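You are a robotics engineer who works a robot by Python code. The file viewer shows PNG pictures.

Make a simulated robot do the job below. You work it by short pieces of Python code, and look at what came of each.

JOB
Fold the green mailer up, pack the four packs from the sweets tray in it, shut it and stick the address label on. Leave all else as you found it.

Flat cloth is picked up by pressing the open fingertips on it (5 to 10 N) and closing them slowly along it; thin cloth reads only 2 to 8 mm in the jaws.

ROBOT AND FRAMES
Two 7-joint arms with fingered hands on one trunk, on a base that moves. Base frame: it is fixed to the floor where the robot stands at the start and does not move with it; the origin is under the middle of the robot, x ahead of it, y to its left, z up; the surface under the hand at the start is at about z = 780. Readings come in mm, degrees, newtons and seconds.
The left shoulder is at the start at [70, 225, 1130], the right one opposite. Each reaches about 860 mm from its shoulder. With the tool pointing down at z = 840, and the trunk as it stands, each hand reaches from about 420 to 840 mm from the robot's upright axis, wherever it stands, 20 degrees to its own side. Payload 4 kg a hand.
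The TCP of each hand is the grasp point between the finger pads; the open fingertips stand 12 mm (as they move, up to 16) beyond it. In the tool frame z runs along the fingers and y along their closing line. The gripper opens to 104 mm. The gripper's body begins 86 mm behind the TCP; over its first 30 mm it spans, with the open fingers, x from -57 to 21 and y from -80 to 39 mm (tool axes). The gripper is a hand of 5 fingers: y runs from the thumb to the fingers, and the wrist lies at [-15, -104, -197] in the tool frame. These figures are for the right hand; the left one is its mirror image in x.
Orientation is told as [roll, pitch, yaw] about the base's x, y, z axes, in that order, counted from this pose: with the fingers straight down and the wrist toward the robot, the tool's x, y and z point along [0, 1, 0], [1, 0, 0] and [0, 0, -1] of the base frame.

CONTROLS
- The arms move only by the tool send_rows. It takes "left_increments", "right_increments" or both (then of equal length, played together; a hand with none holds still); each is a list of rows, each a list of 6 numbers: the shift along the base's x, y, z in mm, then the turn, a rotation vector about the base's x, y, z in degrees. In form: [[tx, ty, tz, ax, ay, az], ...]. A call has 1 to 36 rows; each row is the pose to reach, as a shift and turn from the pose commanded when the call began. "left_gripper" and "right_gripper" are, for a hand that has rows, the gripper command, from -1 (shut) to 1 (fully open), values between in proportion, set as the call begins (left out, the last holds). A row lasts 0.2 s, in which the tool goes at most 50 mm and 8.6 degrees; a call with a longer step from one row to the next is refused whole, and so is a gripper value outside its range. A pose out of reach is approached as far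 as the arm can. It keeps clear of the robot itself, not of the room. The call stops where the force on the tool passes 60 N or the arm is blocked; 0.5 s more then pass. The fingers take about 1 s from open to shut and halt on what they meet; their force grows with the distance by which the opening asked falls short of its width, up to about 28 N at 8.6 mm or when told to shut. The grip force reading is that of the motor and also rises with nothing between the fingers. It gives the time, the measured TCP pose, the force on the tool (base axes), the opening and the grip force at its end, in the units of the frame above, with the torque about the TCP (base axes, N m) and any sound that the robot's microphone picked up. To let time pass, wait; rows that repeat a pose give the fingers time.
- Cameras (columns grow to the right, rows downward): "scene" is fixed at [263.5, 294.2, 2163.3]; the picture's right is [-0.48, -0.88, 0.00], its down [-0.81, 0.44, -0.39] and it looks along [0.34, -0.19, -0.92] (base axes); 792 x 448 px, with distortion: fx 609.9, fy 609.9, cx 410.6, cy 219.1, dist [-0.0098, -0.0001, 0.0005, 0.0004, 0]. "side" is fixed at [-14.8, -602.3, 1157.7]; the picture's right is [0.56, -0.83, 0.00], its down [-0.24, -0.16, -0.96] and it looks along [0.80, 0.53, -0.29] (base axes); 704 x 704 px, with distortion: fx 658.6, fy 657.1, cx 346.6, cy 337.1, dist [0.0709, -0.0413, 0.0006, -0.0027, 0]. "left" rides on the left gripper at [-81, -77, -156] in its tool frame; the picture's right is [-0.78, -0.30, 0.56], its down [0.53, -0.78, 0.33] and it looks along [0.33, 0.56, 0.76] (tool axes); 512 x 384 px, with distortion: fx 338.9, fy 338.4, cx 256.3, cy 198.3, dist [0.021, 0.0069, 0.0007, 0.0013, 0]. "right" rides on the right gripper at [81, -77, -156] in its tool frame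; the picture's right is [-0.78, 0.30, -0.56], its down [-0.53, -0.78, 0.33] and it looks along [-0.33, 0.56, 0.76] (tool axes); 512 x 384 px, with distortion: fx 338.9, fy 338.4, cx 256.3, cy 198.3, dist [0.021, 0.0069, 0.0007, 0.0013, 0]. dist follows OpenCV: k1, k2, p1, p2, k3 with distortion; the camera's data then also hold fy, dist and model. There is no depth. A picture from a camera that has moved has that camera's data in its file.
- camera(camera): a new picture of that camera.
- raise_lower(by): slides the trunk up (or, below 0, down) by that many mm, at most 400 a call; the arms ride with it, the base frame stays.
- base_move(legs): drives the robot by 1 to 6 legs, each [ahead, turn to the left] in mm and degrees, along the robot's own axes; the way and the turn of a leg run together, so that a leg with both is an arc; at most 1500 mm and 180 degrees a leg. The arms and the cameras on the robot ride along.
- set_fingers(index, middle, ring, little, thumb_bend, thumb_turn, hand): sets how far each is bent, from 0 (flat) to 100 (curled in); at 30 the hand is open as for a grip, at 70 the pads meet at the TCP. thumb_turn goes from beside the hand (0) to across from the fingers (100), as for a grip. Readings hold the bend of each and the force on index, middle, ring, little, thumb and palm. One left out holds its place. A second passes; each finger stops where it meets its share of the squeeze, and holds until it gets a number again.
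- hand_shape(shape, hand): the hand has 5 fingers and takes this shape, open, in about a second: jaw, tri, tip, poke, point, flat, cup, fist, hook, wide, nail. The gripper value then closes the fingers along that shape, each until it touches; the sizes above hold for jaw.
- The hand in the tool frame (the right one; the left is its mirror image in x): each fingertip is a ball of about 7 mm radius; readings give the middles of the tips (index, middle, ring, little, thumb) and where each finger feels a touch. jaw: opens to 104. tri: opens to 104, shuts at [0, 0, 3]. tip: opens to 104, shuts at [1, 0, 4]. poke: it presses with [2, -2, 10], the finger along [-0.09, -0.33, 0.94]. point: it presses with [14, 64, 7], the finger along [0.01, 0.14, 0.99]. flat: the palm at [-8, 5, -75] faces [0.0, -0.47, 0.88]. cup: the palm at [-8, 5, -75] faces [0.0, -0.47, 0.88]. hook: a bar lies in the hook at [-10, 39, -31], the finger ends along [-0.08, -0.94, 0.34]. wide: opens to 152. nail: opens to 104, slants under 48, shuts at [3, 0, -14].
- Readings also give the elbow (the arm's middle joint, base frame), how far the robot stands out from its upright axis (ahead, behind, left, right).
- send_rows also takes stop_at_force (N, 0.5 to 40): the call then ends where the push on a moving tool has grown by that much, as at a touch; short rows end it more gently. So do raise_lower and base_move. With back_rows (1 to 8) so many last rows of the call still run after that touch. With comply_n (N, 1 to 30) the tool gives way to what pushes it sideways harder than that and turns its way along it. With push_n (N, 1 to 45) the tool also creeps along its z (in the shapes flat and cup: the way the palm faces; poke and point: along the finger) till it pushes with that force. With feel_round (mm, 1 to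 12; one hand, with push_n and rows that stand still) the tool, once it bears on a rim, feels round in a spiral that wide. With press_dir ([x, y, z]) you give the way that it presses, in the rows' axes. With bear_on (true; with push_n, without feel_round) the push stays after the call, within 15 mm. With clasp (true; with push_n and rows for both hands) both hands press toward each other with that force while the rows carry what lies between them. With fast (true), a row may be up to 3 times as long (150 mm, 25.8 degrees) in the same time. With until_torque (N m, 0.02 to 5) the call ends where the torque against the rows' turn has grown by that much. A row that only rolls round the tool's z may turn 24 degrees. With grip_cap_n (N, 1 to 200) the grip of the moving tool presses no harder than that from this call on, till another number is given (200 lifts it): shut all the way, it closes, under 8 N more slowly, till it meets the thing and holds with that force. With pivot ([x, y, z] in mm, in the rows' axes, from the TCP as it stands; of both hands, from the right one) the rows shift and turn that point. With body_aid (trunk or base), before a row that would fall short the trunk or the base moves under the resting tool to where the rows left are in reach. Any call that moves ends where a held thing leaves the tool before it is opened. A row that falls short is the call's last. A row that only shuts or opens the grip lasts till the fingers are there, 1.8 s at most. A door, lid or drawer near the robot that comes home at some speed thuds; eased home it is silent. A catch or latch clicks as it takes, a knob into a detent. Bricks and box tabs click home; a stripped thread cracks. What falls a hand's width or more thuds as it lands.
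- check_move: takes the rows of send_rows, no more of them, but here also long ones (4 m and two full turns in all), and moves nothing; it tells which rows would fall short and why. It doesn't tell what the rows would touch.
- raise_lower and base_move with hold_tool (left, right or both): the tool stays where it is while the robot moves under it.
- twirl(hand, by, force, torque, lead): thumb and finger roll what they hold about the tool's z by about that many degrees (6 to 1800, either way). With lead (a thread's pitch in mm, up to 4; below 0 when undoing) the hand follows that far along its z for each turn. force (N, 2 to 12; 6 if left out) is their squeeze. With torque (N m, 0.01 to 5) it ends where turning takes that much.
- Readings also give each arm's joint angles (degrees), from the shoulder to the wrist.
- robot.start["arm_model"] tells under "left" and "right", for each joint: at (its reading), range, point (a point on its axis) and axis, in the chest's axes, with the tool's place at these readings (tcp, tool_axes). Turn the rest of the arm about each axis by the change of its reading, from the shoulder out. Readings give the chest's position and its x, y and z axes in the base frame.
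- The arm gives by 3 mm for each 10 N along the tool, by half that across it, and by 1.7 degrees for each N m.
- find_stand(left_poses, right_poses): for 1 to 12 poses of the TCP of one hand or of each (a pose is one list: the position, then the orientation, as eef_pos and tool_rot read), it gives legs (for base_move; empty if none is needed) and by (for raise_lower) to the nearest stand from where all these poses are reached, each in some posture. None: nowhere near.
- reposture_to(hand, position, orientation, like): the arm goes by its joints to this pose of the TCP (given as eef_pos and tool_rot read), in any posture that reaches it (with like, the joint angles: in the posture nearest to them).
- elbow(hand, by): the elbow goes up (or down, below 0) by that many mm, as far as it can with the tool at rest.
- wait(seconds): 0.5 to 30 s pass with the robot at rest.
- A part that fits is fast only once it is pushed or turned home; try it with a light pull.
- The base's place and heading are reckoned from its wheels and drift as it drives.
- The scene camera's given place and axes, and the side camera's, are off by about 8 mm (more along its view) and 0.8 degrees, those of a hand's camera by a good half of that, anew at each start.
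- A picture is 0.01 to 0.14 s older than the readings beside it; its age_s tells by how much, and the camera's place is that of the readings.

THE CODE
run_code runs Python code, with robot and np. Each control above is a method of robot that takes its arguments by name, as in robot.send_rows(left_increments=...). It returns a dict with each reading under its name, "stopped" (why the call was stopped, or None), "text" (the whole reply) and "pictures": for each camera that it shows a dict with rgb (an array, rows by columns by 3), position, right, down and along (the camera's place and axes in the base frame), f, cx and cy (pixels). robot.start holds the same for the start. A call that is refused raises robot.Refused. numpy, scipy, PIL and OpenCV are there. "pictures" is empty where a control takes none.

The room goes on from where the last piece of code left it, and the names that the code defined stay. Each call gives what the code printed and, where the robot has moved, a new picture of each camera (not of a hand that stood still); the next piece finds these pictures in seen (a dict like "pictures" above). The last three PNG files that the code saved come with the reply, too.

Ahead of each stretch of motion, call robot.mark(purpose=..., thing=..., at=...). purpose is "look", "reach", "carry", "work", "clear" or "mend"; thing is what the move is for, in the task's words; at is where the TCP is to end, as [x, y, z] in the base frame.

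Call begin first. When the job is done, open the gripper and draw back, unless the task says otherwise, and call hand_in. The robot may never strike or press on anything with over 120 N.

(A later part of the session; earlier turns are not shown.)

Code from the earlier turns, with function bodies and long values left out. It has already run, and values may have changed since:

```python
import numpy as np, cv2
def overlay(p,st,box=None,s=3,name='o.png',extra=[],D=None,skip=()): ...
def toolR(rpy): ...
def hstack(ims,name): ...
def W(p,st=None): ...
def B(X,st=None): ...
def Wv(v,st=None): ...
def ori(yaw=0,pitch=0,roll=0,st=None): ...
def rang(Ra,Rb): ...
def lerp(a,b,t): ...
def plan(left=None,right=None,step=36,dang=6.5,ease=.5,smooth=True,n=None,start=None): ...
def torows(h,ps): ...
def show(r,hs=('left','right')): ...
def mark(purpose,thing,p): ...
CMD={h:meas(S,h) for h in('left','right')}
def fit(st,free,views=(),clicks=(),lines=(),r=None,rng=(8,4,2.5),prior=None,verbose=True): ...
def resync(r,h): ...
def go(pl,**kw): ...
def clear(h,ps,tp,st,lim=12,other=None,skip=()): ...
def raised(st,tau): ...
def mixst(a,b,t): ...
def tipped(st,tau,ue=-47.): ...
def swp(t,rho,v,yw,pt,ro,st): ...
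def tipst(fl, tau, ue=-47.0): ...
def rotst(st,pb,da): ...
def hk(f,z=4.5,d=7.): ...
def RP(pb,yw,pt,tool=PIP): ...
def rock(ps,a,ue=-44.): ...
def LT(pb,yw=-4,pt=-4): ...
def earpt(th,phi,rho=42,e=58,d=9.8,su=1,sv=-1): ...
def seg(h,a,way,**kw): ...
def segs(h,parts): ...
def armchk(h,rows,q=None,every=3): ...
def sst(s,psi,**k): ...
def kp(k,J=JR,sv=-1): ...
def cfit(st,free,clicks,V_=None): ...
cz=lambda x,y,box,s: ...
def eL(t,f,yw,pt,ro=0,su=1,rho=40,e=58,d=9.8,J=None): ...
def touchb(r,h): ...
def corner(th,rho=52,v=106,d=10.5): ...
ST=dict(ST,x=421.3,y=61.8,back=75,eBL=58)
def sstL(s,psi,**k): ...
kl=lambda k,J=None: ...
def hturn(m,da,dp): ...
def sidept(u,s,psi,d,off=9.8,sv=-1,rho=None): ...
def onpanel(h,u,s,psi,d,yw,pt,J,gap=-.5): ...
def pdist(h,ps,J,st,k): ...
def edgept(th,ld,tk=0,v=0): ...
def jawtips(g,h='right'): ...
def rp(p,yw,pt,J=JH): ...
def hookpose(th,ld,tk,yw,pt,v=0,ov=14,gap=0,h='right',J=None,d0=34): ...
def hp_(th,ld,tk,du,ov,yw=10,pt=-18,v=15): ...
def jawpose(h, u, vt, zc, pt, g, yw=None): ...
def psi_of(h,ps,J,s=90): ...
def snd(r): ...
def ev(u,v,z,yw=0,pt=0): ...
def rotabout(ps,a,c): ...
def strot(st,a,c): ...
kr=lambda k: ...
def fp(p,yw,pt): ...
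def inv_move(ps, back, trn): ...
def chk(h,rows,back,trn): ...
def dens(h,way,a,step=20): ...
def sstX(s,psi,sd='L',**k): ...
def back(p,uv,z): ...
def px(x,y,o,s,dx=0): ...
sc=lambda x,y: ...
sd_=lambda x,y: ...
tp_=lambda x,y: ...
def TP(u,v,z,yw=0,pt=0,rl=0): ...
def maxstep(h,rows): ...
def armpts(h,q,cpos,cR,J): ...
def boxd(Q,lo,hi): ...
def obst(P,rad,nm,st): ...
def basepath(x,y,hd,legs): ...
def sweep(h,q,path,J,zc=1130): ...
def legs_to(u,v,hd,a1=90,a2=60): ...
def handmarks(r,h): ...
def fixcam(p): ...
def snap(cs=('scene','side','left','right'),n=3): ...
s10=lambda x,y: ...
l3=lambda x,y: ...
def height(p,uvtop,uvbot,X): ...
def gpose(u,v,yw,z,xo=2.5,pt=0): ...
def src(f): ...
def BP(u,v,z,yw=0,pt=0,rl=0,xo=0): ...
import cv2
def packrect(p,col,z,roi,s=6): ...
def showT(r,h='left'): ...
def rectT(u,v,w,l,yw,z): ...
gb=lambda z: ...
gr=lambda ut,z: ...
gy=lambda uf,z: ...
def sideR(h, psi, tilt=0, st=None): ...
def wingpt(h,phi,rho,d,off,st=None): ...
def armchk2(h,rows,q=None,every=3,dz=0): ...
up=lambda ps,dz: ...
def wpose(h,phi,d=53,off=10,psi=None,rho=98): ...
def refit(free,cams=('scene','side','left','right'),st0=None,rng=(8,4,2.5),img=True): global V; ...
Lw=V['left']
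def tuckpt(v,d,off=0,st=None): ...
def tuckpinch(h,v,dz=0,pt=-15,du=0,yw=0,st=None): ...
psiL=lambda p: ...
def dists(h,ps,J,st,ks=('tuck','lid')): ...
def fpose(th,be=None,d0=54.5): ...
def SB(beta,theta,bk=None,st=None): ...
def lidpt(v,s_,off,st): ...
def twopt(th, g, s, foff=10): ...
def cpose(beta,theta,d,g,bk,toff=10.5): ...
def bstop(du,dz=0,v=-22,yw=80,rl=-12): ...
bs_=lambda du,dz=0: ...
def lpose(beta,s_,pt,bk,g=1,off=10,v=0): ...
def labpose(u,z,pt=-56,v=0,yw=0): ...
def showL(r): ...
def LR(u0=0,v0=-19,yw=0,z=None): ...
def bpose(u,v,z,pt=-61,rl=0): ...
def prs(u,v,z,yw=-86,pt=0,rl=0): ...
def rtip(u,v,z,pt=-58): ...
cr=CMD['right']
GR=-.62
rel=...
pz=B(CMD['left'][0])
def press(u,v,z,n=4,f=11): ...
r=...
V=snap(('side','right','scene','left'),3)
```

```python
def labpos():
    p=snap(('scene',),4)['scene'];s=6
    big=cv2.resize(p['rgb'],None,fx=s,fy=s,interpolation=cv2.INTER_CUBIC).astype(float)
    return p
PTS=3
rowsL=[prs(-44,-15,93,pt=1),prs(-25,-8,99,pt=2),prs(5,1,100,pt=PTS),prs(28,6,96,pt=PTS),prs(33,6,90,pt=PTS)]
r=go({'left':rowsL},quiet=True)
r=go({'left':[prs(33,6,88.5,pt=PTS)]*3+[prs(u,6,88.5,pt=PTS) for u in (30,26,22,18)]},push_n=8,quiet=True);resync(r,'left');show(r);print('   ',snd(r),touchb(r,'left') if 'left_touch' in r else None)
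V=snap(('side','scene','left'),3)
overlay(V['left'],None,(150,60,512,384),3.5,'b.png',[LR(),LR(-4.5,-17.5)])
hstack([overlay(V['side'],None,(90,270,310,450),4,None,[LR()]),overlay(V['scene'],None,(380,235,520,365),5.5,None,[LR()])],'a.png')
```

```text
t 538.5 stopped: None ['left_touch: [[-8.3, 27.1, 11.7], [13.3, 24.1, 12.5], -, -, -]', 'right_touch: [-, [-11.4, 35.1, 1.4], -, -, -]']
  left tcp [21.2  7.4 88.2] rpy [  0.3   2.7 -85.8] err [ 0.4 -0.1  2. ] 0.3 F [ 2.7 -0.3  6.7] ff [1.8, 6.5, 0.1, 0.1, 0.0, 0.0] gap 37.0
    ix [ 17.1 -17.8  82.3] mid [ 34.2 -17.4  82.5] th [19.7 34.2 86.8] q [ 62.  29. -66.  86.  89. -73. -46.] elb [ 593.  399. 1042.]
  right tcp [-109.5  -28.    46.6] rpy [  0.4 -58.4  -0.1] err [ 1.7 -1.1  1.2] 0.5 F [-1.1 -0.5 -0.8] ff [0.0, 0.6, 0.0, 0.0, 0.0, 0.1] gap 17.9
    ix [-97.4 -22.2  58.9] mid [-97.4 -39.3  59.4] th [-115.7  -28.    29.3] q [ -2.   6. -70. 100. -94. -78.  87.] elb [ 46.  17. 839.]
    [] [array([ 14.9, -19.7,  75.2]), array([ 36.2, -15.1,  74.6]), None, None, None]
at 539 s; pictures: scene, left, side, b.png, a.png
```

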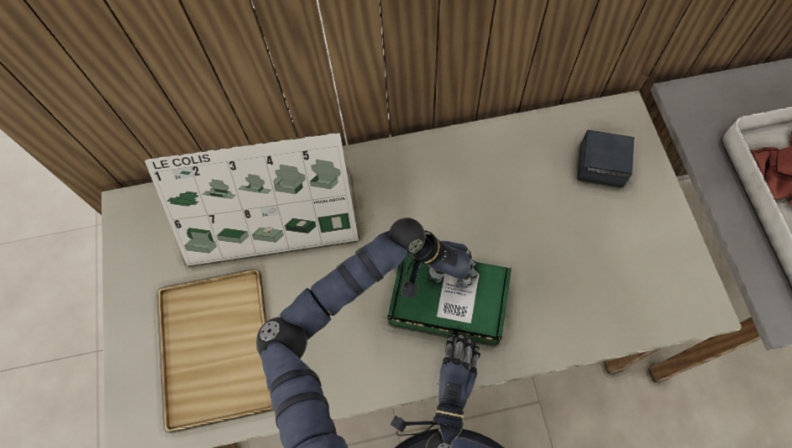

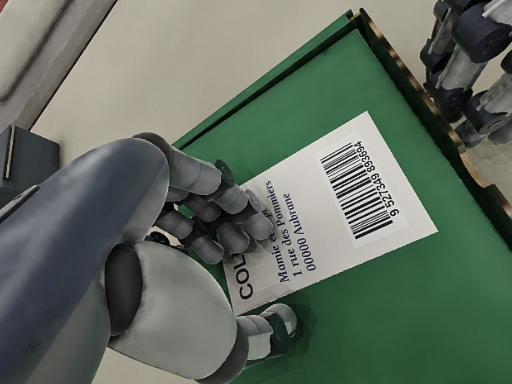

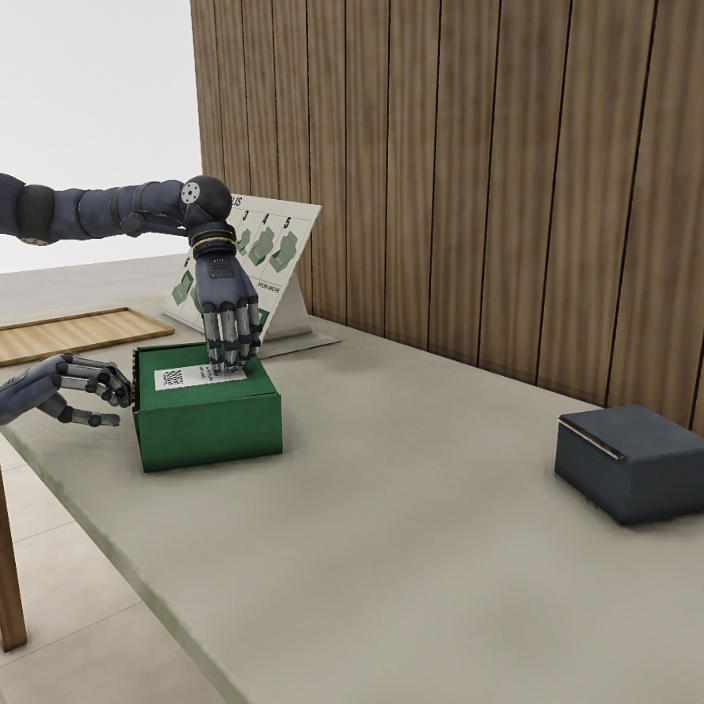

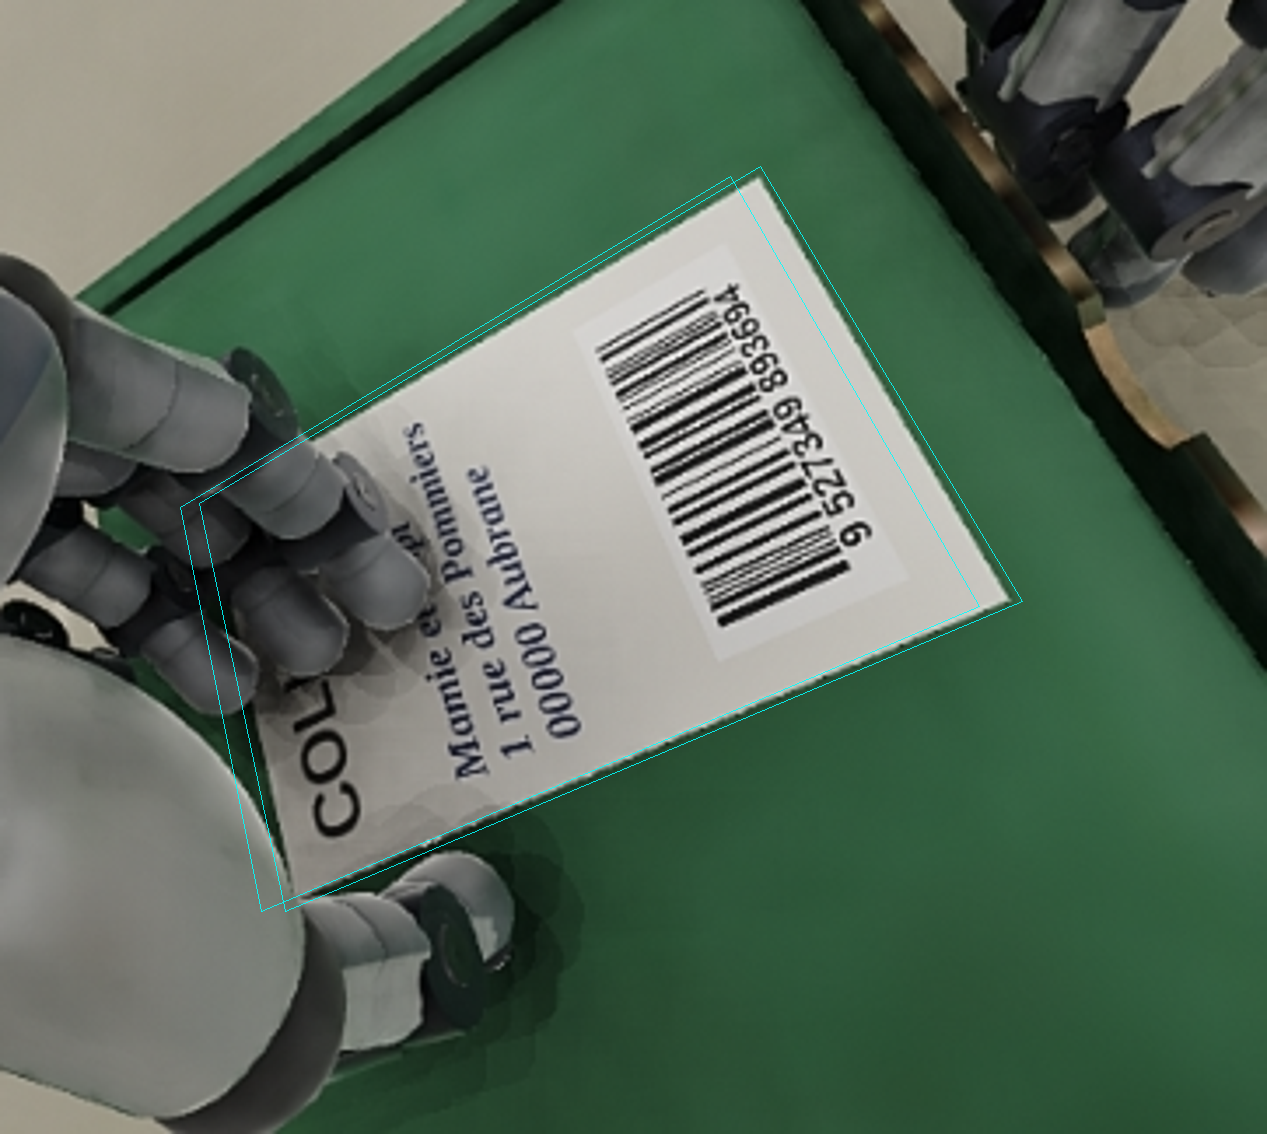

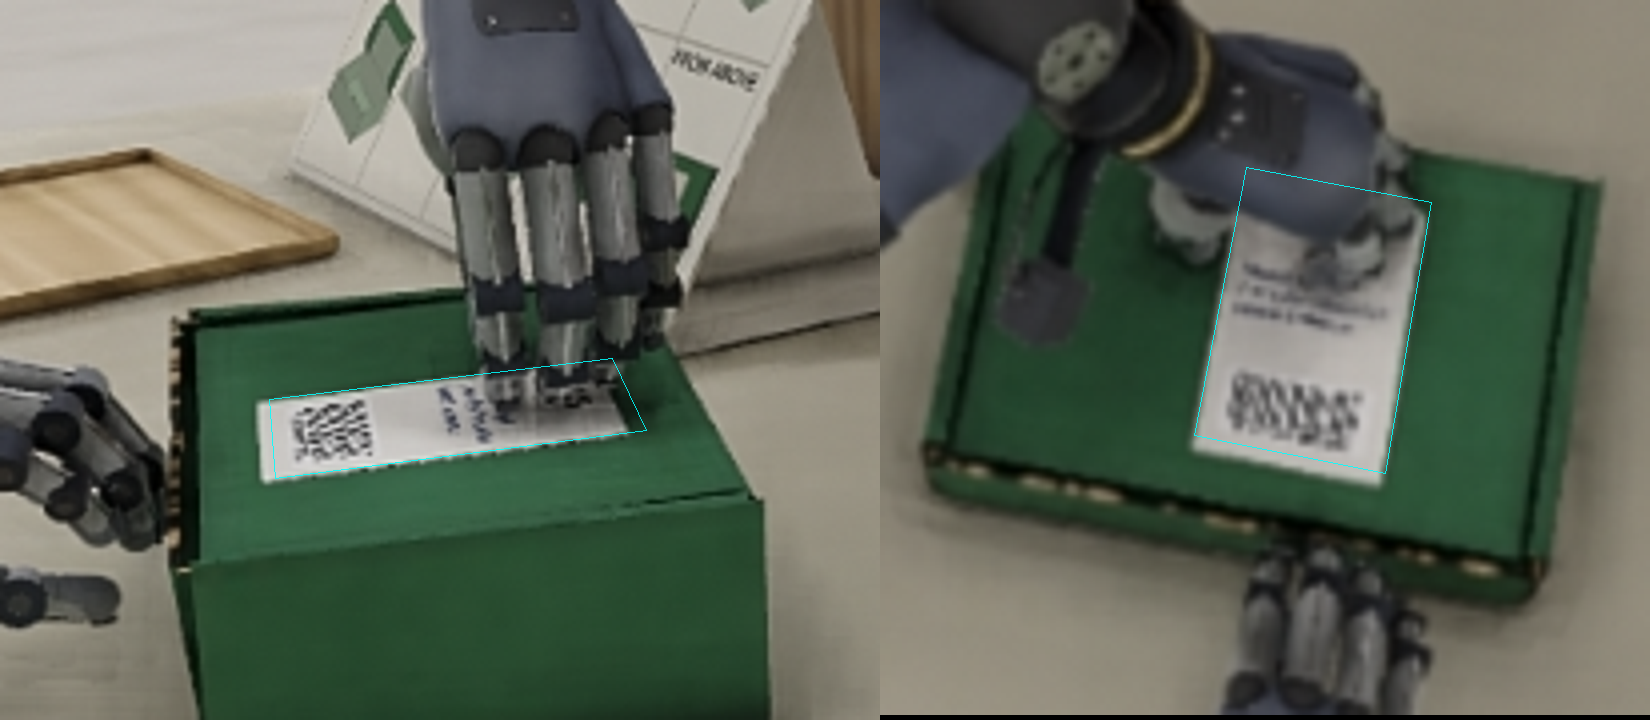

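```python
import inspect
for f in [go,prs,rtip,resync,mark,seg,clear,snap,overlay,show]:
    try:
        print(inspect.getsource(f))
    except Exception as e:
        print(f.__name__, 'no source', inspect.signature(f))
print(CMD)
print(ST)
from PIL import Image
ps={c:robot.camera(camera=c)['pictures'][c] for c in ['scene','side','left']}
for c in ps:
    Image.fromarray(ps[c]['rgb']).resize((ps[c]['rgb'].shape[1]*2,ps[c]['rgb'].shape[0]*2),Image.LANCZOS).save(f'now_{c}.png')
```

```text
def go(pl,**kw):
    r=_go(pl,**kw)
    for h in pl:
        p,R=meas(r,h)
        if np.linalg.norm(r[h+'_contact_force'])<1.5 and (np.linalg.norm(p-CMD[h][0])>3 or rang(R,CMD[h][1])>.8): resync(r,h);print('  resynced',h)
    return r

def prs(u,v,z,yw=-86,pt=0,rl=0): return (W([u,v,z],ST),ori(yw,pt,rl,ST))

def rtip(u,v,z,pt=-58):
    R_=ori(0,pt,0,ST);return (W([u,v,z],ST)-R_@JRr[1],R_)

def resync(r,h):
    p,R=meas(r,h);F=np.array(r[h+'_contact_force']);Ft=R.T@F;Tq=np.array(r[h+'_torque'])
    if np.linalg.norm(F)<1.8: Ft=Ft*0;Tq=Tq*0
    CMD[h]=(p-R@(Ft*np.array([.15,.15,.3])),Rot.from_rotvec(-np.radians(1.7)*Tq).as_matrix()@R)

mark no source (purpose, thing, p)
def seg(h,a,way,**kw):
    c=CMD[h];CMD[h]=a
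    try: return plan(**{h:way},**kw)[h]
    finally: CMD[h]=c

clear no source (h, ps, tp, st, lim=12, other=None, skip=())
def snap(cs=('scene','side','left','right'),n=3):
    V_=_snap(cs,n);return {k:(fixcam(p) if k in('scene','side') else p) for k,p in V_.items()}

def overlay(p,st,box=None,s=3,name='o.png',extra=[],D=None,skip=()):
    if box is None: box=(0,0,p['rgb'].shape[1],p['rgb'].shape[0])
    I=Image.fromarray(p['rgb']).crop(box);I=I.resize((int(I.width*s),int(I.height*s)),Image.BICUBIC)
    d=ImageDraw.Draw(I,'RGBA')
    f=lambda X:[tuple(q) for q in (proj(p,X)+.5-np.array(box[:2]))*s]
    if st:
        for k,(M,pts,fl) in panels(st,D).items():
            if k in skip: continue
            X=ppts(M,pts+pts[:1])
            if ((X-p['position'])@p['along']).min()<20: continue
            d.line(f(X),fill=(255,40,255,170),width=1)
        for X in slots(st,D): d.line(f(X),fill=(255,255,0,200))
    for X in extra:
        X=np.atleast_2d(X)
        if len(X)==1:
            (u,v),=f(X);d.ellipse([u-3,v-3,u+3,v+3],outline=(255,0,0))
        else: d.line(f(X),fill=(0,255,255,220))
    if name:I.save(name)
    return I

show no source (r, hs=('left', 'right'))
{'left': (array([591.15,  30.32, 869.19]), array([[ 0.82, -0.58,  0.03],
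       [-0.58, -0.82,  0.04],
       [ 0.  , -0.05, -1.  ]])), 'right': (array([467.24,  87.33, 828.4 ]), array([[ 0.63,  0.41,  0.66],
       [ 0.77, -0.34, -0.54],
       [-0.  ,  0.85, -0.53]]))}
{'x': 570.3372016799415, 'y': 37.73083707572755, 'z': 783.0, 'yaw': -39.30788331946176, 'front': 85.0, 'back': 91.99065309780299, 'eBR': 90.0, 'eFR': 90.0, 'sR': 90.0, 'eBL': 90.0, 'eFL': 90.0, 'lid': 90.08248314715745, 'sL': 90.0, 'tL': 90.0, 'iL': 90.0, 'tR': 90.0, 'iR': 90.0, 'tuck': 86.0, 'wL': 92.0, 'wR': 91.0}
at 539 s; pictures: now_scene.png, now_side.png, now_left.png
```

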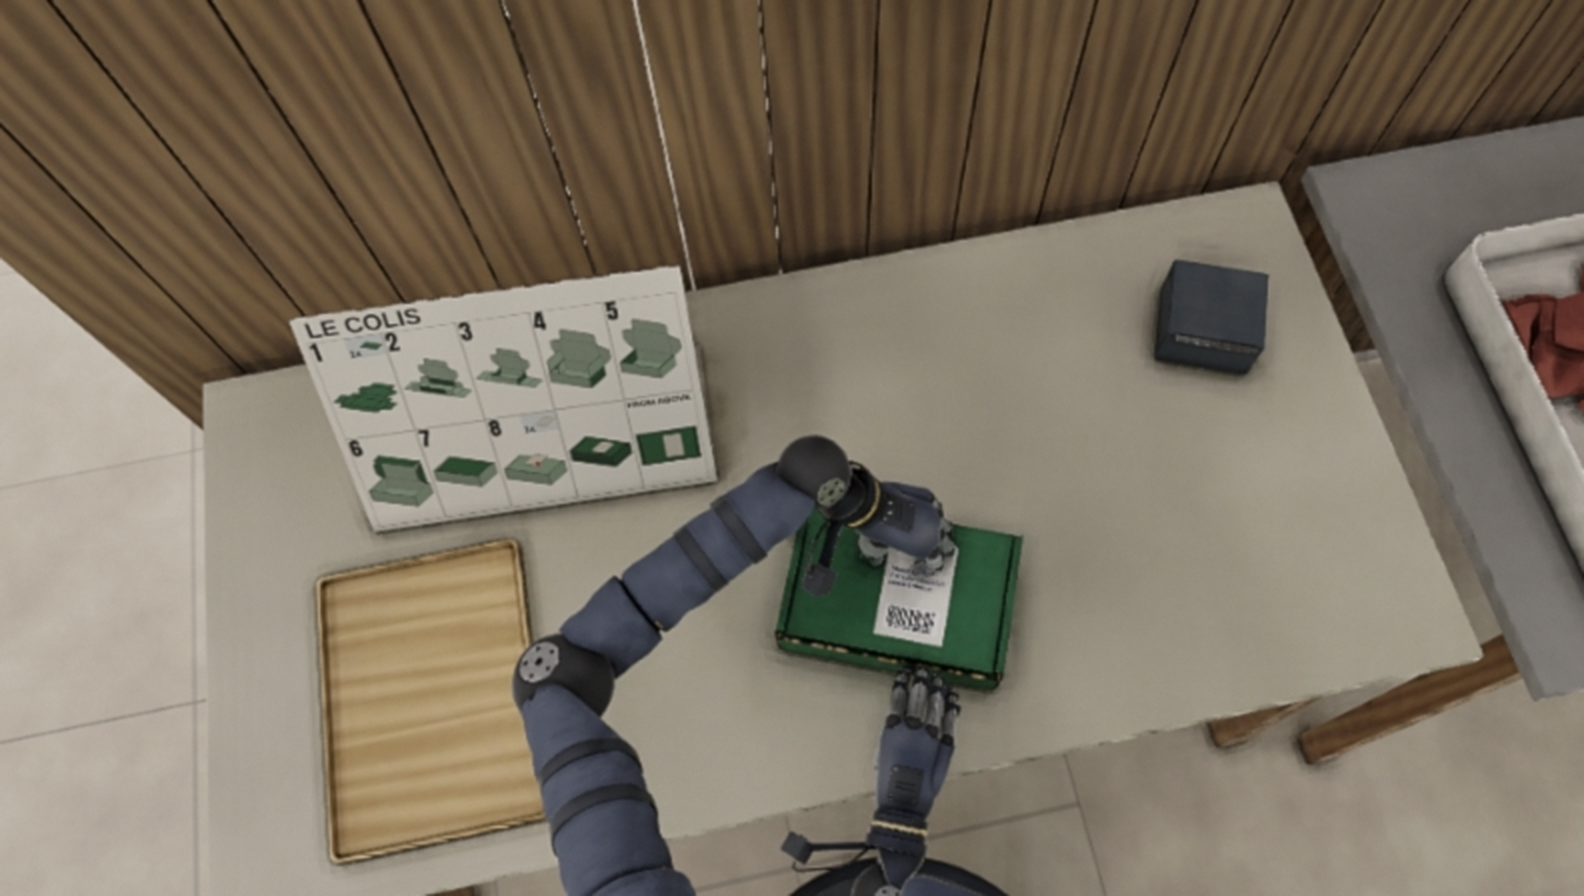

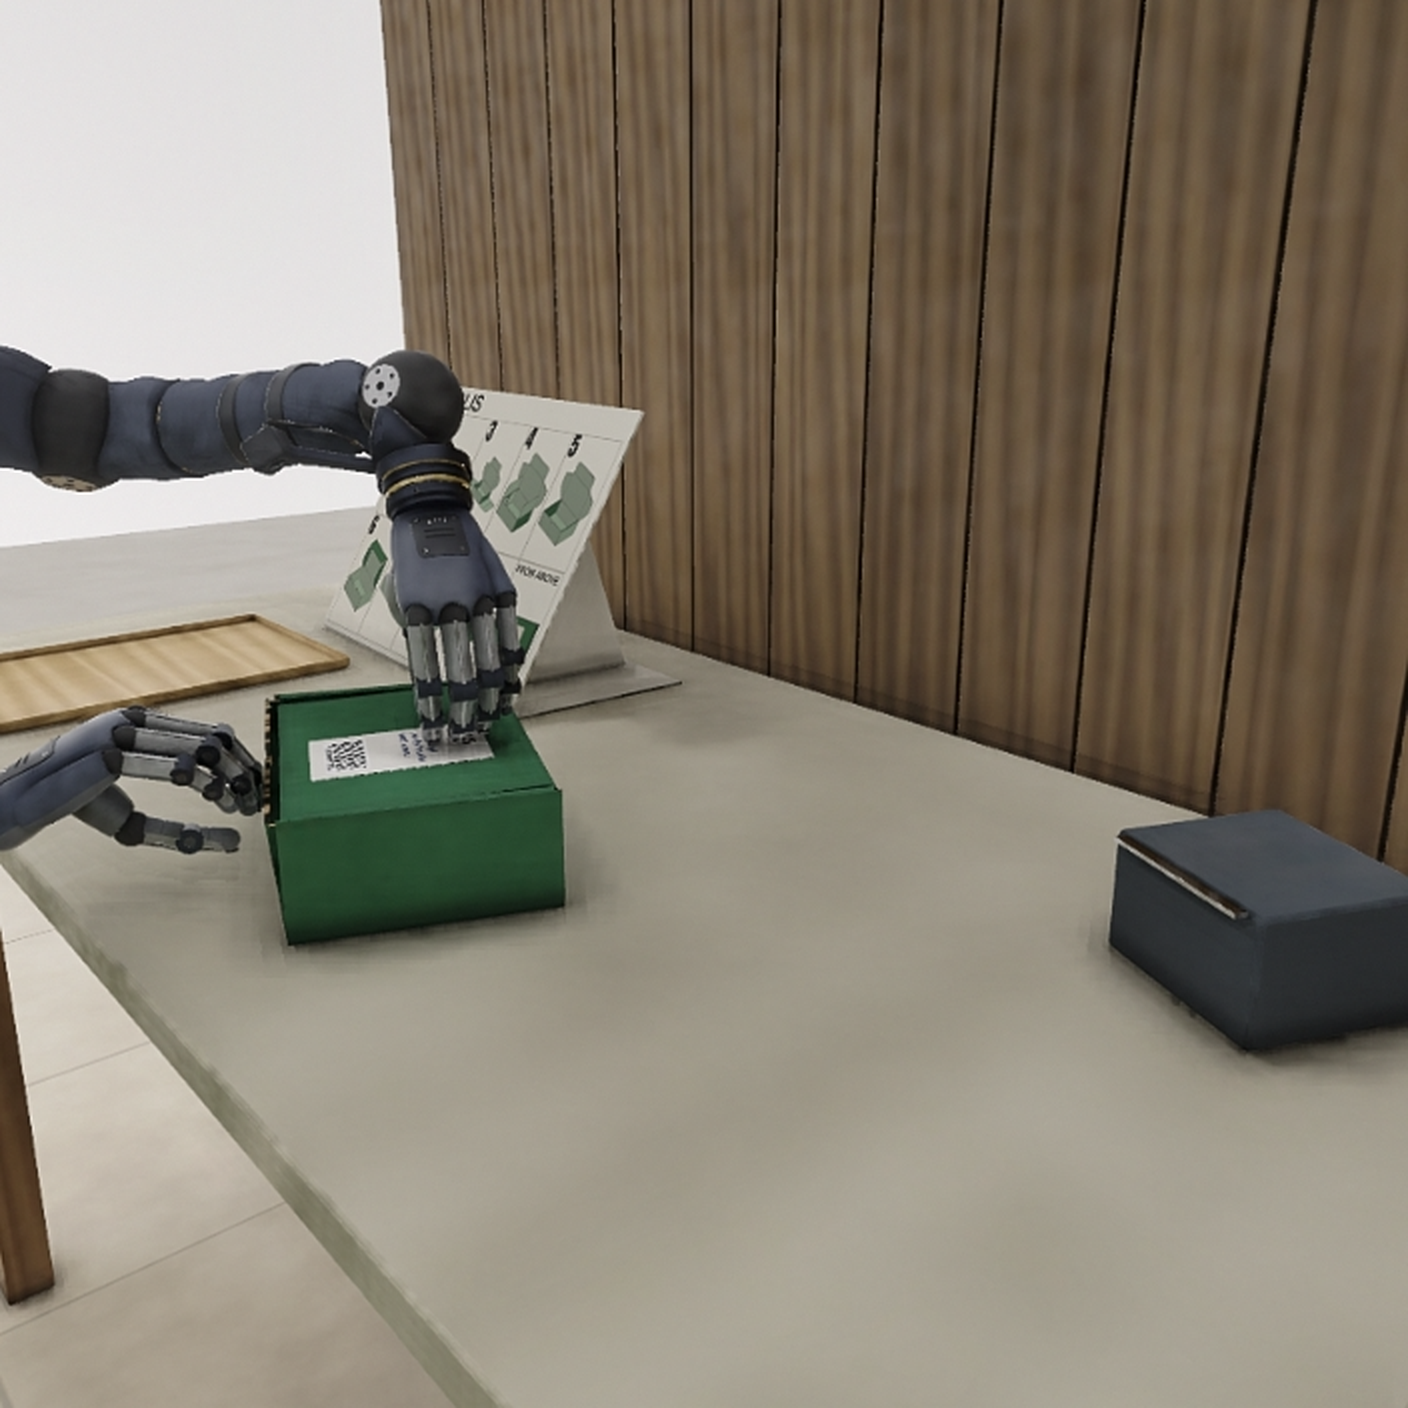

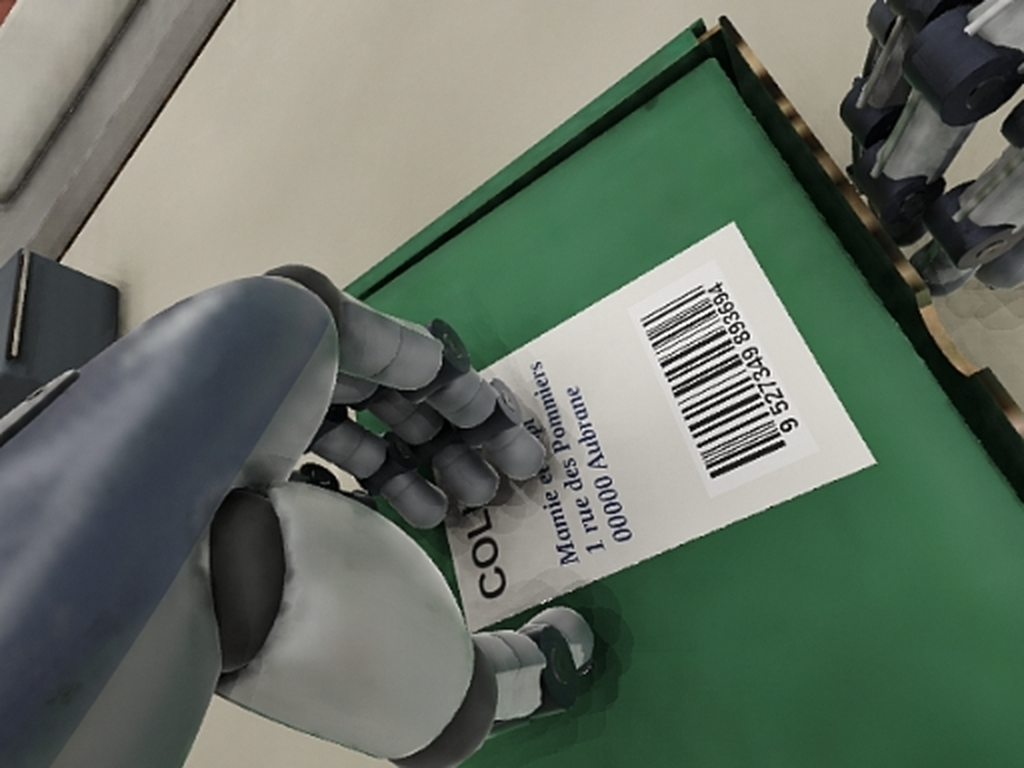

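```python
b=B(CMD['left'][0]);print(b)
z0=b[2]
us=np.linspace(b[0],-48,9)[1:]
rows=[prs(u,b[1],z0-(b[0]-u)*0.02,pt=3) for u in us]
mark('work','address label',rows[-1][0])
r=go({'left':rows},push_n=8,quiet=True)
show(r);print(r['stopped'])
resync(r,'left')
print(B(CMD['left'][0]))
print(r['text'][:1500])
```

```text
[20.8   7.45 86.19]
t 540.5 stopped: None ['left_touch: [[-10.0, 27.6, 12.3], [12.0, 22.4, 12.4], -, -, -]', 'right_touch: [-, [-10.7, 33.7, 1.1], -, -, -]']
  left tcp [-48.8   7.2  86.2] rpy [  0.3   3.  -85.9] err [ 0.3 -0.1  1.9] 0.3 F [ 1.9 -0.3  6.5] ff [0.8, 6.3, 0.0, 0.0, 0.0, 0.0] gap 37.1
    ix [-52.9 -19.5  80.8] mid [-35.8 -16.8  80.4] th [-50.2  34.   84.9] q [ 58.  37. -66. 103.  86. -71. -37.] elb [ 585.  452. 1030.]
  right tcp [-109.4  -27.9   46.7] rpy [  0.4 -58.4  -0.1] err [ 1.7 -0.9  1.3] 0.5 F [-0.4  0.2  0.4] ff [0.0, 0.6, 0.0, 0.0, 0.0, 0.0] gap 18.4
    ix [-97.3 -22.1  59. ] mid [-97.4 -39.2  59.5] th [-115.7  -27.8   29.4] q [ -2.   6. -70. 100. -94. -78.  87.] elb [ 46.  17. 839.]
None
[-49.1    7.25  84.25]
clock: 540.5
left_eef_pos: [537.1, 74.2, 869.2]
left_tool_rot: [0.3, 3.0, -125.2]
left_contact_force: [1.3, -1.4, 6.5]
left_torque: [-0.17, 0.04, 0.04]
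left_finger_gap: 37.1
left_grasp_force: 0.1
left_shape: jaw
left_bend: [56.0, 57.0, 56.0, 56.0, 56.0, 100.0]
left_finger forces: [0.8, 6.3, 0.0, 0.0, 0.0, 0.0]
left_fingertips: [[-6.0, 26.5, 4.0], [11.2, 25.1, 4.6], [27.3, 25.1, -0.1], [41.9, 27.9, -11.7], [0.5, -26.8, 2.7]]
left_touch: [[-10.0, 27.6, 12.3], [12.0, 22.4, 12.4], -, -, -]
left_joint angles: [57.9, 36.6, -65.7, 103.2, 85.8, -70.9, -37.0]
left_elbow: [585.4, 451.5, 1029.9]
right_eef_pos: [468.0, 85.5, 829.7]
right_tool_rot: [0.4, -58.4, -39.4]
right_contact_force: [-0.2, 0.4, 0.4]
right_torque: [-0.02, -0.02, 0.0]
right_finger_gap: 18.4
right_grasp_force: 0.0
right_shape: jaw
right_bend: [62.0, 63.0, 63.0, 63.0, 63.0, 100.0]
right_finger forces: [0.0, 0.6, 0.0, 0.0, 0.0, 0.0]
right_fingertips: [[5.8, 16.8, 3.9], [-11.3, 17.2, 3.5], [-27.0, 17.4, 0.3], [-43.1, 18.4, -12.8], [0.0, -18.0, 3.7]]
right_touch: [-, [-10.7, 33.7, 1.1], -, -, -]
right_joint angles: [-1.9, 6.0, -70.0, 100.5, -94.3, -78.2, 86.9]
right_elbow: [46.4, 17.1, 839.2]
left joints allow a turn about the tool's z of: [150.0, -110.0]
trunk travel left (down, up): [-667.0, 273.0]
robot x, y, heading: [113.7, 257.9, -30.8]
stands out: [534.0, 270.0, 483.0, 308.0]
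chest position: [112.1, 259.6, 1171.7]
chest axes: [[0.8591, -0.5119, 0.0004], [0.5119, 0.8591, -0.0001], [-0.0003, 0.0003, 1.0]]
at 541 s; pictures: scene, left, side
```

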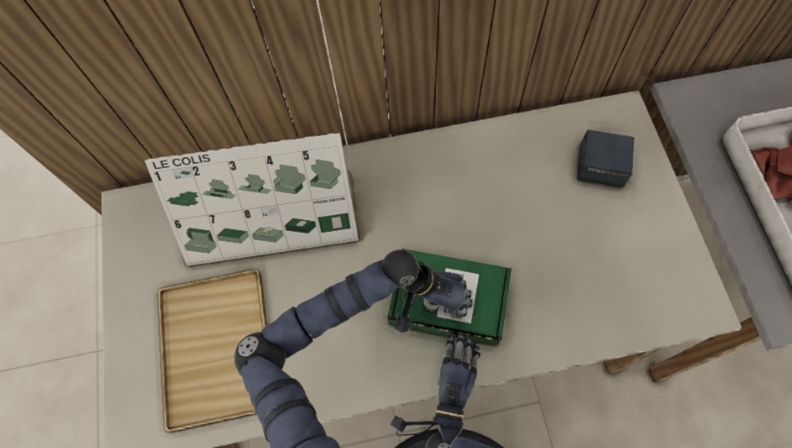

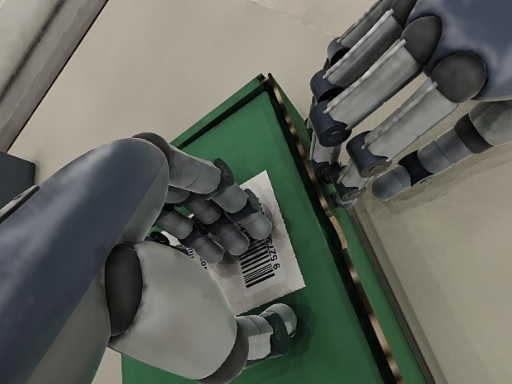

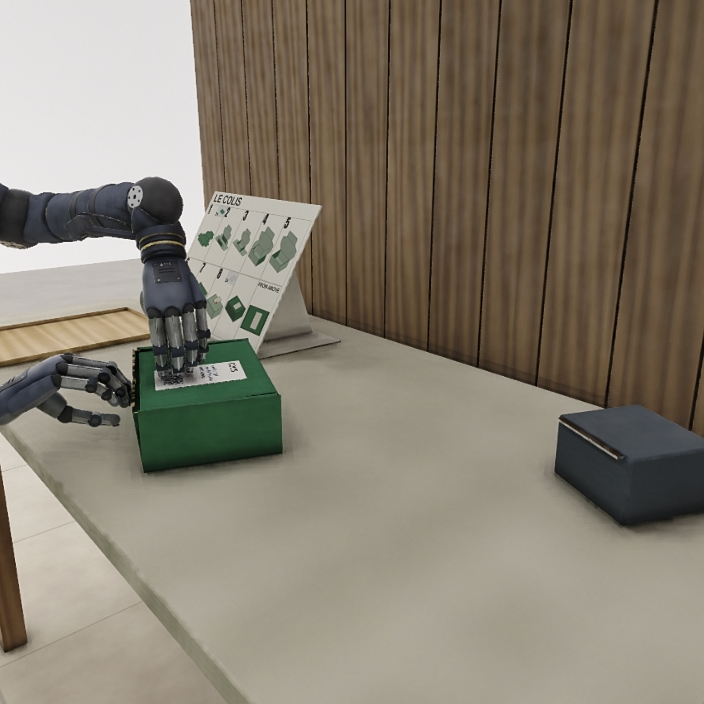

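```python
import inspect
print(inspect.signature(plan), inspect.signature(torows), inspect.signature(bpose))
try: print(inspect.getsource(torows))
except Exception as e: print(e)
L0=CMD['left'];R0=CMD['right']
print(B(L0[0]),B(R0[0]))
Lw=[prs(-49,9,100,pt=3),prs(-47,20,135,pt=2),prs(-45,55,175,yw=-82,pt=0),prs(-45,110,205,yw=-76,pt=-3),prs(-48,165,220,yw=-70,pt=-6)]
def rp(u,v,z,pt=-58,yw=0): return (W([u,v,z],ST),ori(yw,pt,0,ST))
Rw=[rp(-119,-29,54),rp(-126,-38,85),rp(-124,-65,130,-57),rp(-112,-110,175,-55),rp(-98,-160,205,-52)]
Ls=seg('left',L0,Lw,n=10);Rs=seg('right',R0,Rw,n=10)
for a,b_ in zip(Ls,Rs): print(B(a[0]).round(),B(b_[0]).round())
```

```text
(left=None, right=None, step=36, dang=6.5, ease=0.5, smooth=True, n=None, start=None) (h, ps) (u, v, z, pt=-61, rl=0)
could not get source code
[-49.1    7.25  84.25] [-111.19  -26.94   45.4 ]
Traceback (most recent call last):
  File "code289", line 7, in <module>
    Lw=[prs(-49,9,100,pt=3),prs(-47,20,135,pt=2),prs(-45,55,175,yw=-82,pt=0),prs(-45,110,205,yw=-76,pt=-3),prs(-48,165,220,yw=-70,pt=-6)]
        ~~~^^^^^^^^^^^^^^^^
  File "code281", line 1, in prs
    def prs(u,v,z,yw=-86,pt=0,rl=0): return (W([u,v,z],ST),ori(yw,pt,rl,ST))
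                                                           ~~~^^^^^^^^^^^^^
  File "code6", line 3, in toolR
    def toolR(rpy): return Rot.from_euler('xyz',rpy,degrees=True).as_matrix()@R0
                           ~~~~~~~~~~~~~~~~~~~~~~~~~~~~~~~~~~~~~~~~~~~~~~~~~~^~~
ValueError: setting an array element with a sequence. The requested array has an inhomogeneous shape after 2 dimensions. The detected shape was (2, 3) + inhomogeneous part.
at 541 s; pictures: none, as the robot has not moved
```

```python
R0=np.array([[0,1,0],[1,0,0],[0,0,-1.]]).T
print(rang(prs(0,0,0,pt=3)[1],CMD['left'][1]), rang(ori(0,-58,0,ST),CMD['right'][1]))
La_=CMD['left'];Ra_=CMD['right']
Lw_=[prs(-49,9,100,pt=3),prs(-47,20,135,pt=2),prs(-45,55,175,yw=-82,pt=0),prs(-45,110,205,yw=-76,pt=-3),prs(-48,165,220,yw=-70,pt=-6)]
def rp_(u,v,z,pt=-58,yw=0): return (W([u,v,z],ST),ori(yw,pt,0,ST))
Rw_=[rp_(-119,-29,54),rp_(-126,-38,85),rp_(-124,-65,130,-57),rp_(-112,-110,175,-55),rp_(-98,-160,205,-52)]
Ls_=seg('left',La_,Lw_,n=10);Rs_=seg('right',Ra_,Rw_,n=10)
for a_,b_ in zip(Ls_,Rs_): print(B(a_[0]).round(),B(b_[0]).round())
c_=robot.check_move(left_increments=torows('left',Ls_),right_increments=torows('right',Rs_))
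print(c_['text'])
print(maxstep(torows('left',Ls_)),maxstep(torows('right',Rs_)))
```

```text
0.33437289303190315 0.0
[-49.   9.  99.] [-120.  -30.   56.]
[-48.  13. 118.] [-124.  -35.   74.]
[-47.  23. 140.] [-127.  -43.   96.]
[-46.  39. 161.] [-125.  -57.  119.]
[-45.  60. 179.] [-122.  -73.  140.]
[-45.  84. 194.] [-117.  -92.  160.]
[-45. 109. 205.] [-111. -112.  177.]
[-46. 132. 212.] [-106. -131.  190.]
[-47. 151. 217.] [-102. -148.  199.]
[-48. 165. 220.] [ -98. -160.  205.]
right hand would fall short: row 6, 7, 8, 9, 10 (row 6: the arm would meet the robot's body; short by 15.0 mm and 0.0 degrees; the last pose is in reach with the trunk moved by 100.0 mm; with body_aid the robot looks for a place from which the rows are in reach)
left fingertips at the last pose, as now bent (base frame): [[623.0, 175.0, 1000.0], [639.0, 169.0, 1000.0], [654.0, 163.0, 1004.0], [668.0, 158.0, 1016.0], [646.0, 221.0, 996.0]]
right fingertips at the last pose, as now bent (base frame): [[408.0, -30.0, 999.0], [397.0, -43.0, 999.0], [385.0, -53.0, 1002.0], [368.0, -60.0, 1011.0], [387.0, -20.0, 972.0]]
Traceback (most recent call last):
  File "code290", line 11, in <module>
    print(maxstep(torows('left',Ls_)),maxstep(torows('right',Rs_)))
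          ~~~~~~~^^^^^^^^^^^^^^^^^^^^
TypeError: maxstep() missing 1 required positional argument: 'rows'
at 541 s; pictures: scene, side
```

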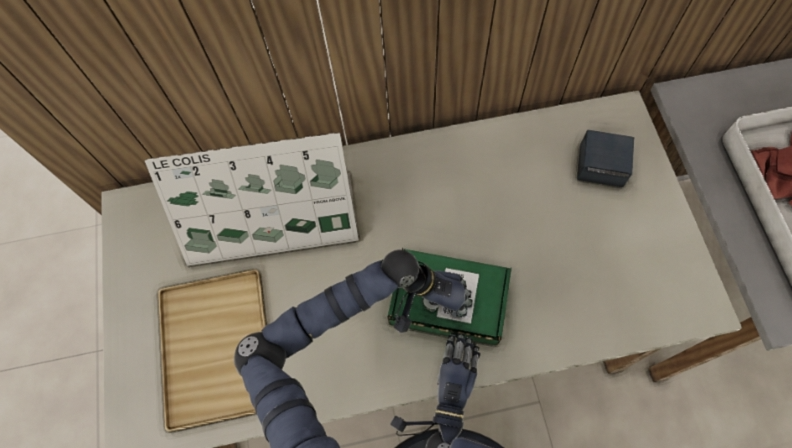

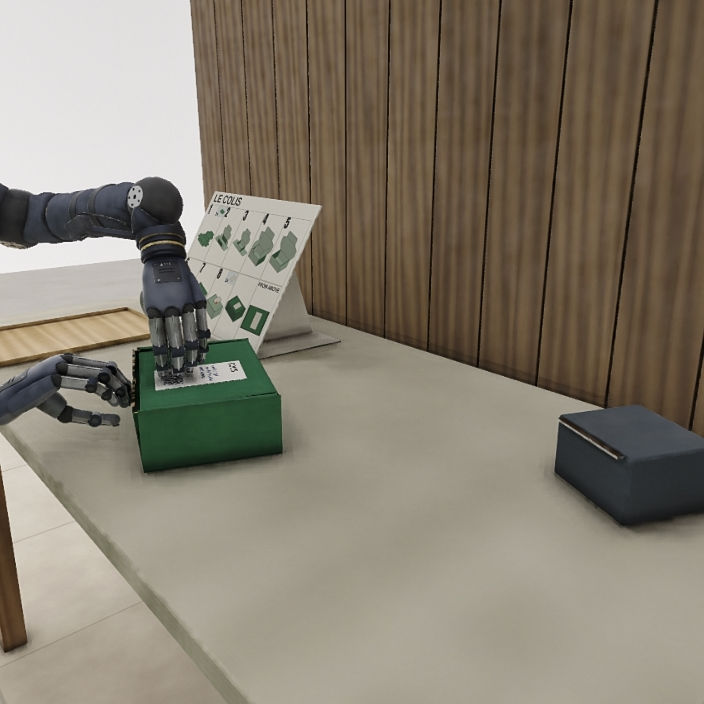

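```python
cands={
'A':[rp_(-119,-30,54),rp_(-122,-50,85,-62),rp_(-118,-90,120,-66),rp_(-108,-140,155,-70),rp_(-95,-190,185,-72)],
'B':[rp_(-119,-30,54),rp_(-122,-55,80,-60),rp_(-116,-105,110,-62),rp_(-104,-160,145,-64),rp_(-90,-215,180,-65)],
'C':[rp_(-119,-30,54),rp_(-122,-55,80,-58),rp_(-116,-105,110,-58),rp_(-100,-160,145,-58),rp_(-80,-215,180,-58)],
'D':[rp_(-119,-30,54),rp_(-122,-50,85,-63),rp_(-118,-85,125,-70),rp_(-110,-125,165,-77),rp_(-100,-170,200,-82)],
}
PL={}
for k_,w_ in cands.items():
    PL[k_]=seg('right',Ra_,w_,n=10)
    c_=robot.check_move(right_increments=torows('right',PL[k_]))
    print(k_,c_['text'][:400])
    print('  wrist',[ (B(p_+R_@np.array([-15,-104,-197.]))).round() for p_,R_ in PL[k_][::3]])
    try: print('  clear',[clear('right',q_,jawtips(1,'right'),ST,40) for q_ in PL[k_][2::2]])
    except Exception as e: print(e)
print(np.array(r['right_eef_pos'])+toolR(r['right_tool_rot'])@np.array([-15,-104,-197.]), B(np.array(r['right_eef_pos'])+toolR(r['right_tool_rot'])@np.array([-15,-104,-197.])))
```

```text
A every row is in reach
right fingertips at the last pose, as now bent (base frame): [[388.0, -52.0, 983.0], [377.0, -65.0, 983.0], [364.0, -75.0, 985.0], [345.0, -80.0, 990.0], [375.0, -49.0, 950.0]]
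  wrist [array([-342.,  -46.,   71.]), array([-343.,  -91.,   99.]), array([-328., -156.,  125.]), array([-314., -205.,  147.])]
  clear [['th-table:32'], [], ['th-front:39'], []]
B every row is in reach
right fingertips at the last pose, as now bent (base frame): [[377.0, -76.0, 977.0], [367.0, -89.0, 977.0], [354.0, -99.0, 979.0], [335.0, -104.0, 986.0], [362.0, -70.0, 946.0]]
  wrist [array([-343.,  -47.,   72.]), array([-341., -105.,  104.]), array([-326., -179.,  140.]), array([-312., -230.,  169.])]
  clear [['th-table:30'], [], [], []]
C right hand would fall short: row 9, 10 (row 9: the arm would meet the robot's body; short by 13.0 mm and 0.0 degrees; the last pose is in reach with the trunk moved by 50.0 mm; with body_aid the robot looks for a place from which the rows are in reach)
right fingertips at the last pose, as now bent (base frame): [[386.0, -83.0, 976.0], [376.0, -96.0, 976.0], [363.0, -106.0, 978.0], [345.0, -112.0,
  wrist [array([-343.,  -47.,   73.]), array([-341., -106.,  118.]), array([-321., -179.,  164.]), array([-302., -230.,  196.])]
  clear [['th-table:31'], [], [], []]
D every row is in reach
right fingertips at the last pose, as now bent (base frame): [[395.0, -32.0, 1000.0], [384.0, -45.0, 1000.0], [371.0, -55.0, 1000.0], [351.0, -59.0, 1004.0], [387.0, -33.0, 965.0]]
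  wrist [array([-342.,  -46.,   71.]), array([-342.,  -86.,   90.]), array([-325., -141.,  109.]), array([-310., -185.,  124.])]
  clear [['th-table:31'], ['th-front:38'], ['th-front:37', 'th-eFR:39'], []]
[285.91 213.88 844.29] [-331.66  -43.89   61.29]
at 541 s; pictures: scene, side
```

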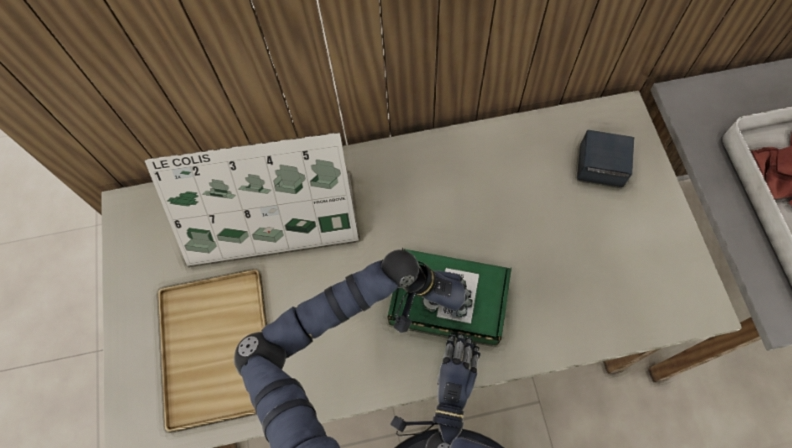

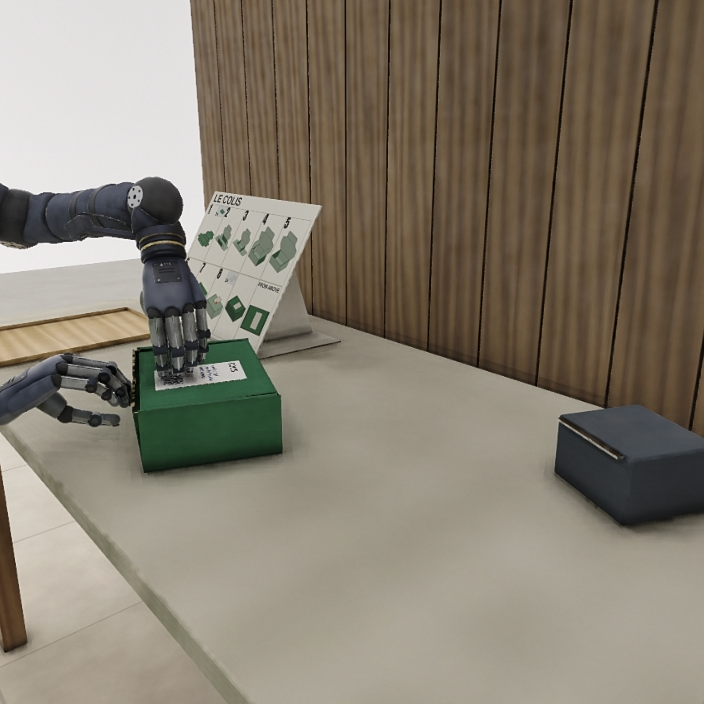

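```python
Rs_=PL['B']
for a_,b_ in zip(Ls_,Rs_): print(B(a_[0]).round(),B(b_[0]).round())
print(maxstep('left',torows('left',Ls_)),maxstep('right',torows('right',Rs_)))
mark('clear','green mailer',Ls_[-1][0])
r=go({'left':Ls_[:3],'right':Rs_[:3]},quiet=True)
ok_=r['stopped'] is None and np.linalg.norm(r['right_contact_force'])<2 and np.linalg.norm(r['left_contact_force'])<2
if ok_:
    r2=go({'left':Ls_[3:],'right':Rs_[3:]},quiet=True,left_gripper=1,right_gripper=1)
    show(r);r=r2
show(r)
```

```text
[-49.   9.  99.] [-120.  -32.   57.]
[-48.  13. 118.] [-122.  -46.   72.]
[-47.  23. 140.] [-122.  -66.   88.]
[-46.  39. 161.] [-118.  -90.  102.]
[-45.  60. 179.] [-114. -116.  117.]
[-45.  84. 194.] [-109. -140.  132.]
[-45. 109. 205.] [-103. -164.  147.]
[-46. 132. 212.] [ -98. -185.  161.]
[-47. 151. 217.] [ -93. -202.  172.]
[-48. 165. 220.] [ -90. -215.  180.]
Traceback (most recent call last):
  File "code292", line 3, in <module>
    print(maxstep('left',torows('left',Ls_)),maxstep('right',torows('right',Rs_)))
          ~~~~~~~^^^^^^^^^^^^^^^^^^^^^^^^^^^
  File "code192", line 5, in maxstep
    a_=[CMD[h]]+rows;return round(max(np.linalg.norm(p[0]-q_[0]) for p,q_ in zip(a_,a_[1:])),1),round(max(rang(p[1],q_[1]) for p,q_ in zip(a_,a_[1:])),1)
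                                                                                                      ~~~^^^^^^^^^^^^^^^^^^^^^^^^^^^^^^^^^^^^^^^^^^^^^
  File "code192", line 5, in <genexpr>
    a_=[CMD[h]]+rows;return round(max(np.linalg.norm(p[0]-q_[0]) for p,q_ in zip(a_,a_[1:])),1),round(max(rang(p[1],q_[1]) for p,q_ in zip(a_,a_[1:])),1)
                                                                                                          ~~~~^^^^^^^^^^^^
AttributeError: 'float' object has no attribute 'T'
at 541 s; pictures: none, as the robot has not moved
```

```python
print(maxstep('left',Ls_),maxstep('right',Rs_))
mark('clear','green mailer',Ls_[-1][0])
r=go({'left':Ls_[:3],'right':Rs_[:3]},quiet=True)
ok_=r['stopped'] is None and np.linalg.norm(r['right_contact_force'])<2 and np.linalg.norm(r['left_contact_force'])<2
if ok_:
    r2=go({'left':Ls_[3:],'right':Rs_[3:]},quiet=True,left_gripper=1,right_gripper=1)
    show(r);r=r2
show(r)
```

```text
(np.float64(28.1), np.float64(3.0)) (np.float64(29.8), np.float64(1.2))
  resynced left
t 541.7 stopped: None []
  left tcp [-48.7  23.7 139. ] rpy [ -0.5   1.8 -85.8] err [   1.5 -144.4  -81. ] 17.5 F [ 0.3 -0.2 -0.4] ff [0.0, 0.0, 0.0, 0.1, 0.1, 0.0] gap 36.1
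    ix [-51.8  -1.3 134.7] mid [-36.1  -1.3 134.1] th [-50.2  50.5 137.1] q [ 62.  39. -62. 105.  92. -76. -36.] elb [ 592.  462. 1051.]
  right tcp [-120.1  -67.9   88.8] rpy [  0.3 -60.7  -0.4] err [-30.1 147.1 -91.2] 4.3 F [-0.4  0.6  0.2] ff [0.0, 0.0, 0.0, 0.0, 0.1, 0.1] gap 18.2
    ix [-108.5  -62.1  101.6] mid [-108.7  -79.2  102.1] th [-125.7  -67.8   71.3] q [ -4.  13. -71. 112. -95. -79.  82.] elb [ 17. -13. 847.]
t 543.6 stopped: None []
  left tcp [-50.2 168.1 220. ] rpy [ -0.4  -5.9 -70.1] err [0. 0. 0.] 0.0 F [-0.2  0.4  0.1] ff [0.0, 0.0, 0.0, 0.0, 0.1, 0.0] gap 96.7
    ix [-35.1 110.7 223.2] mid [-20.4 116.8 221.8] th [-70.1 222.8 212.8] q [ 59.  61. -48. 105. 108. -75. -41.] elb [ 563.  580. 1097.]
  right tcp [ -88.1 -214.3  179.2] rpy [  0.1 -65.2   0. ] err [ 1.9  0.7 -0.8] 0.2 F [-0.9 -0.5  0.1] ff [0.0, 0.0, 0.0, 0.0, 0.0, 0.0] gap 97.0
    ix [ -61.6 -207.5  230.9] mid [ -59.7 -225.1  231.1] th [-111.2 -213.8  124.9] q [ -6.  40. -60. 140. -86. -76.  82.] elb [ -57. -134.  912.]
at 544 s; pictures: scene, right, left, side
```

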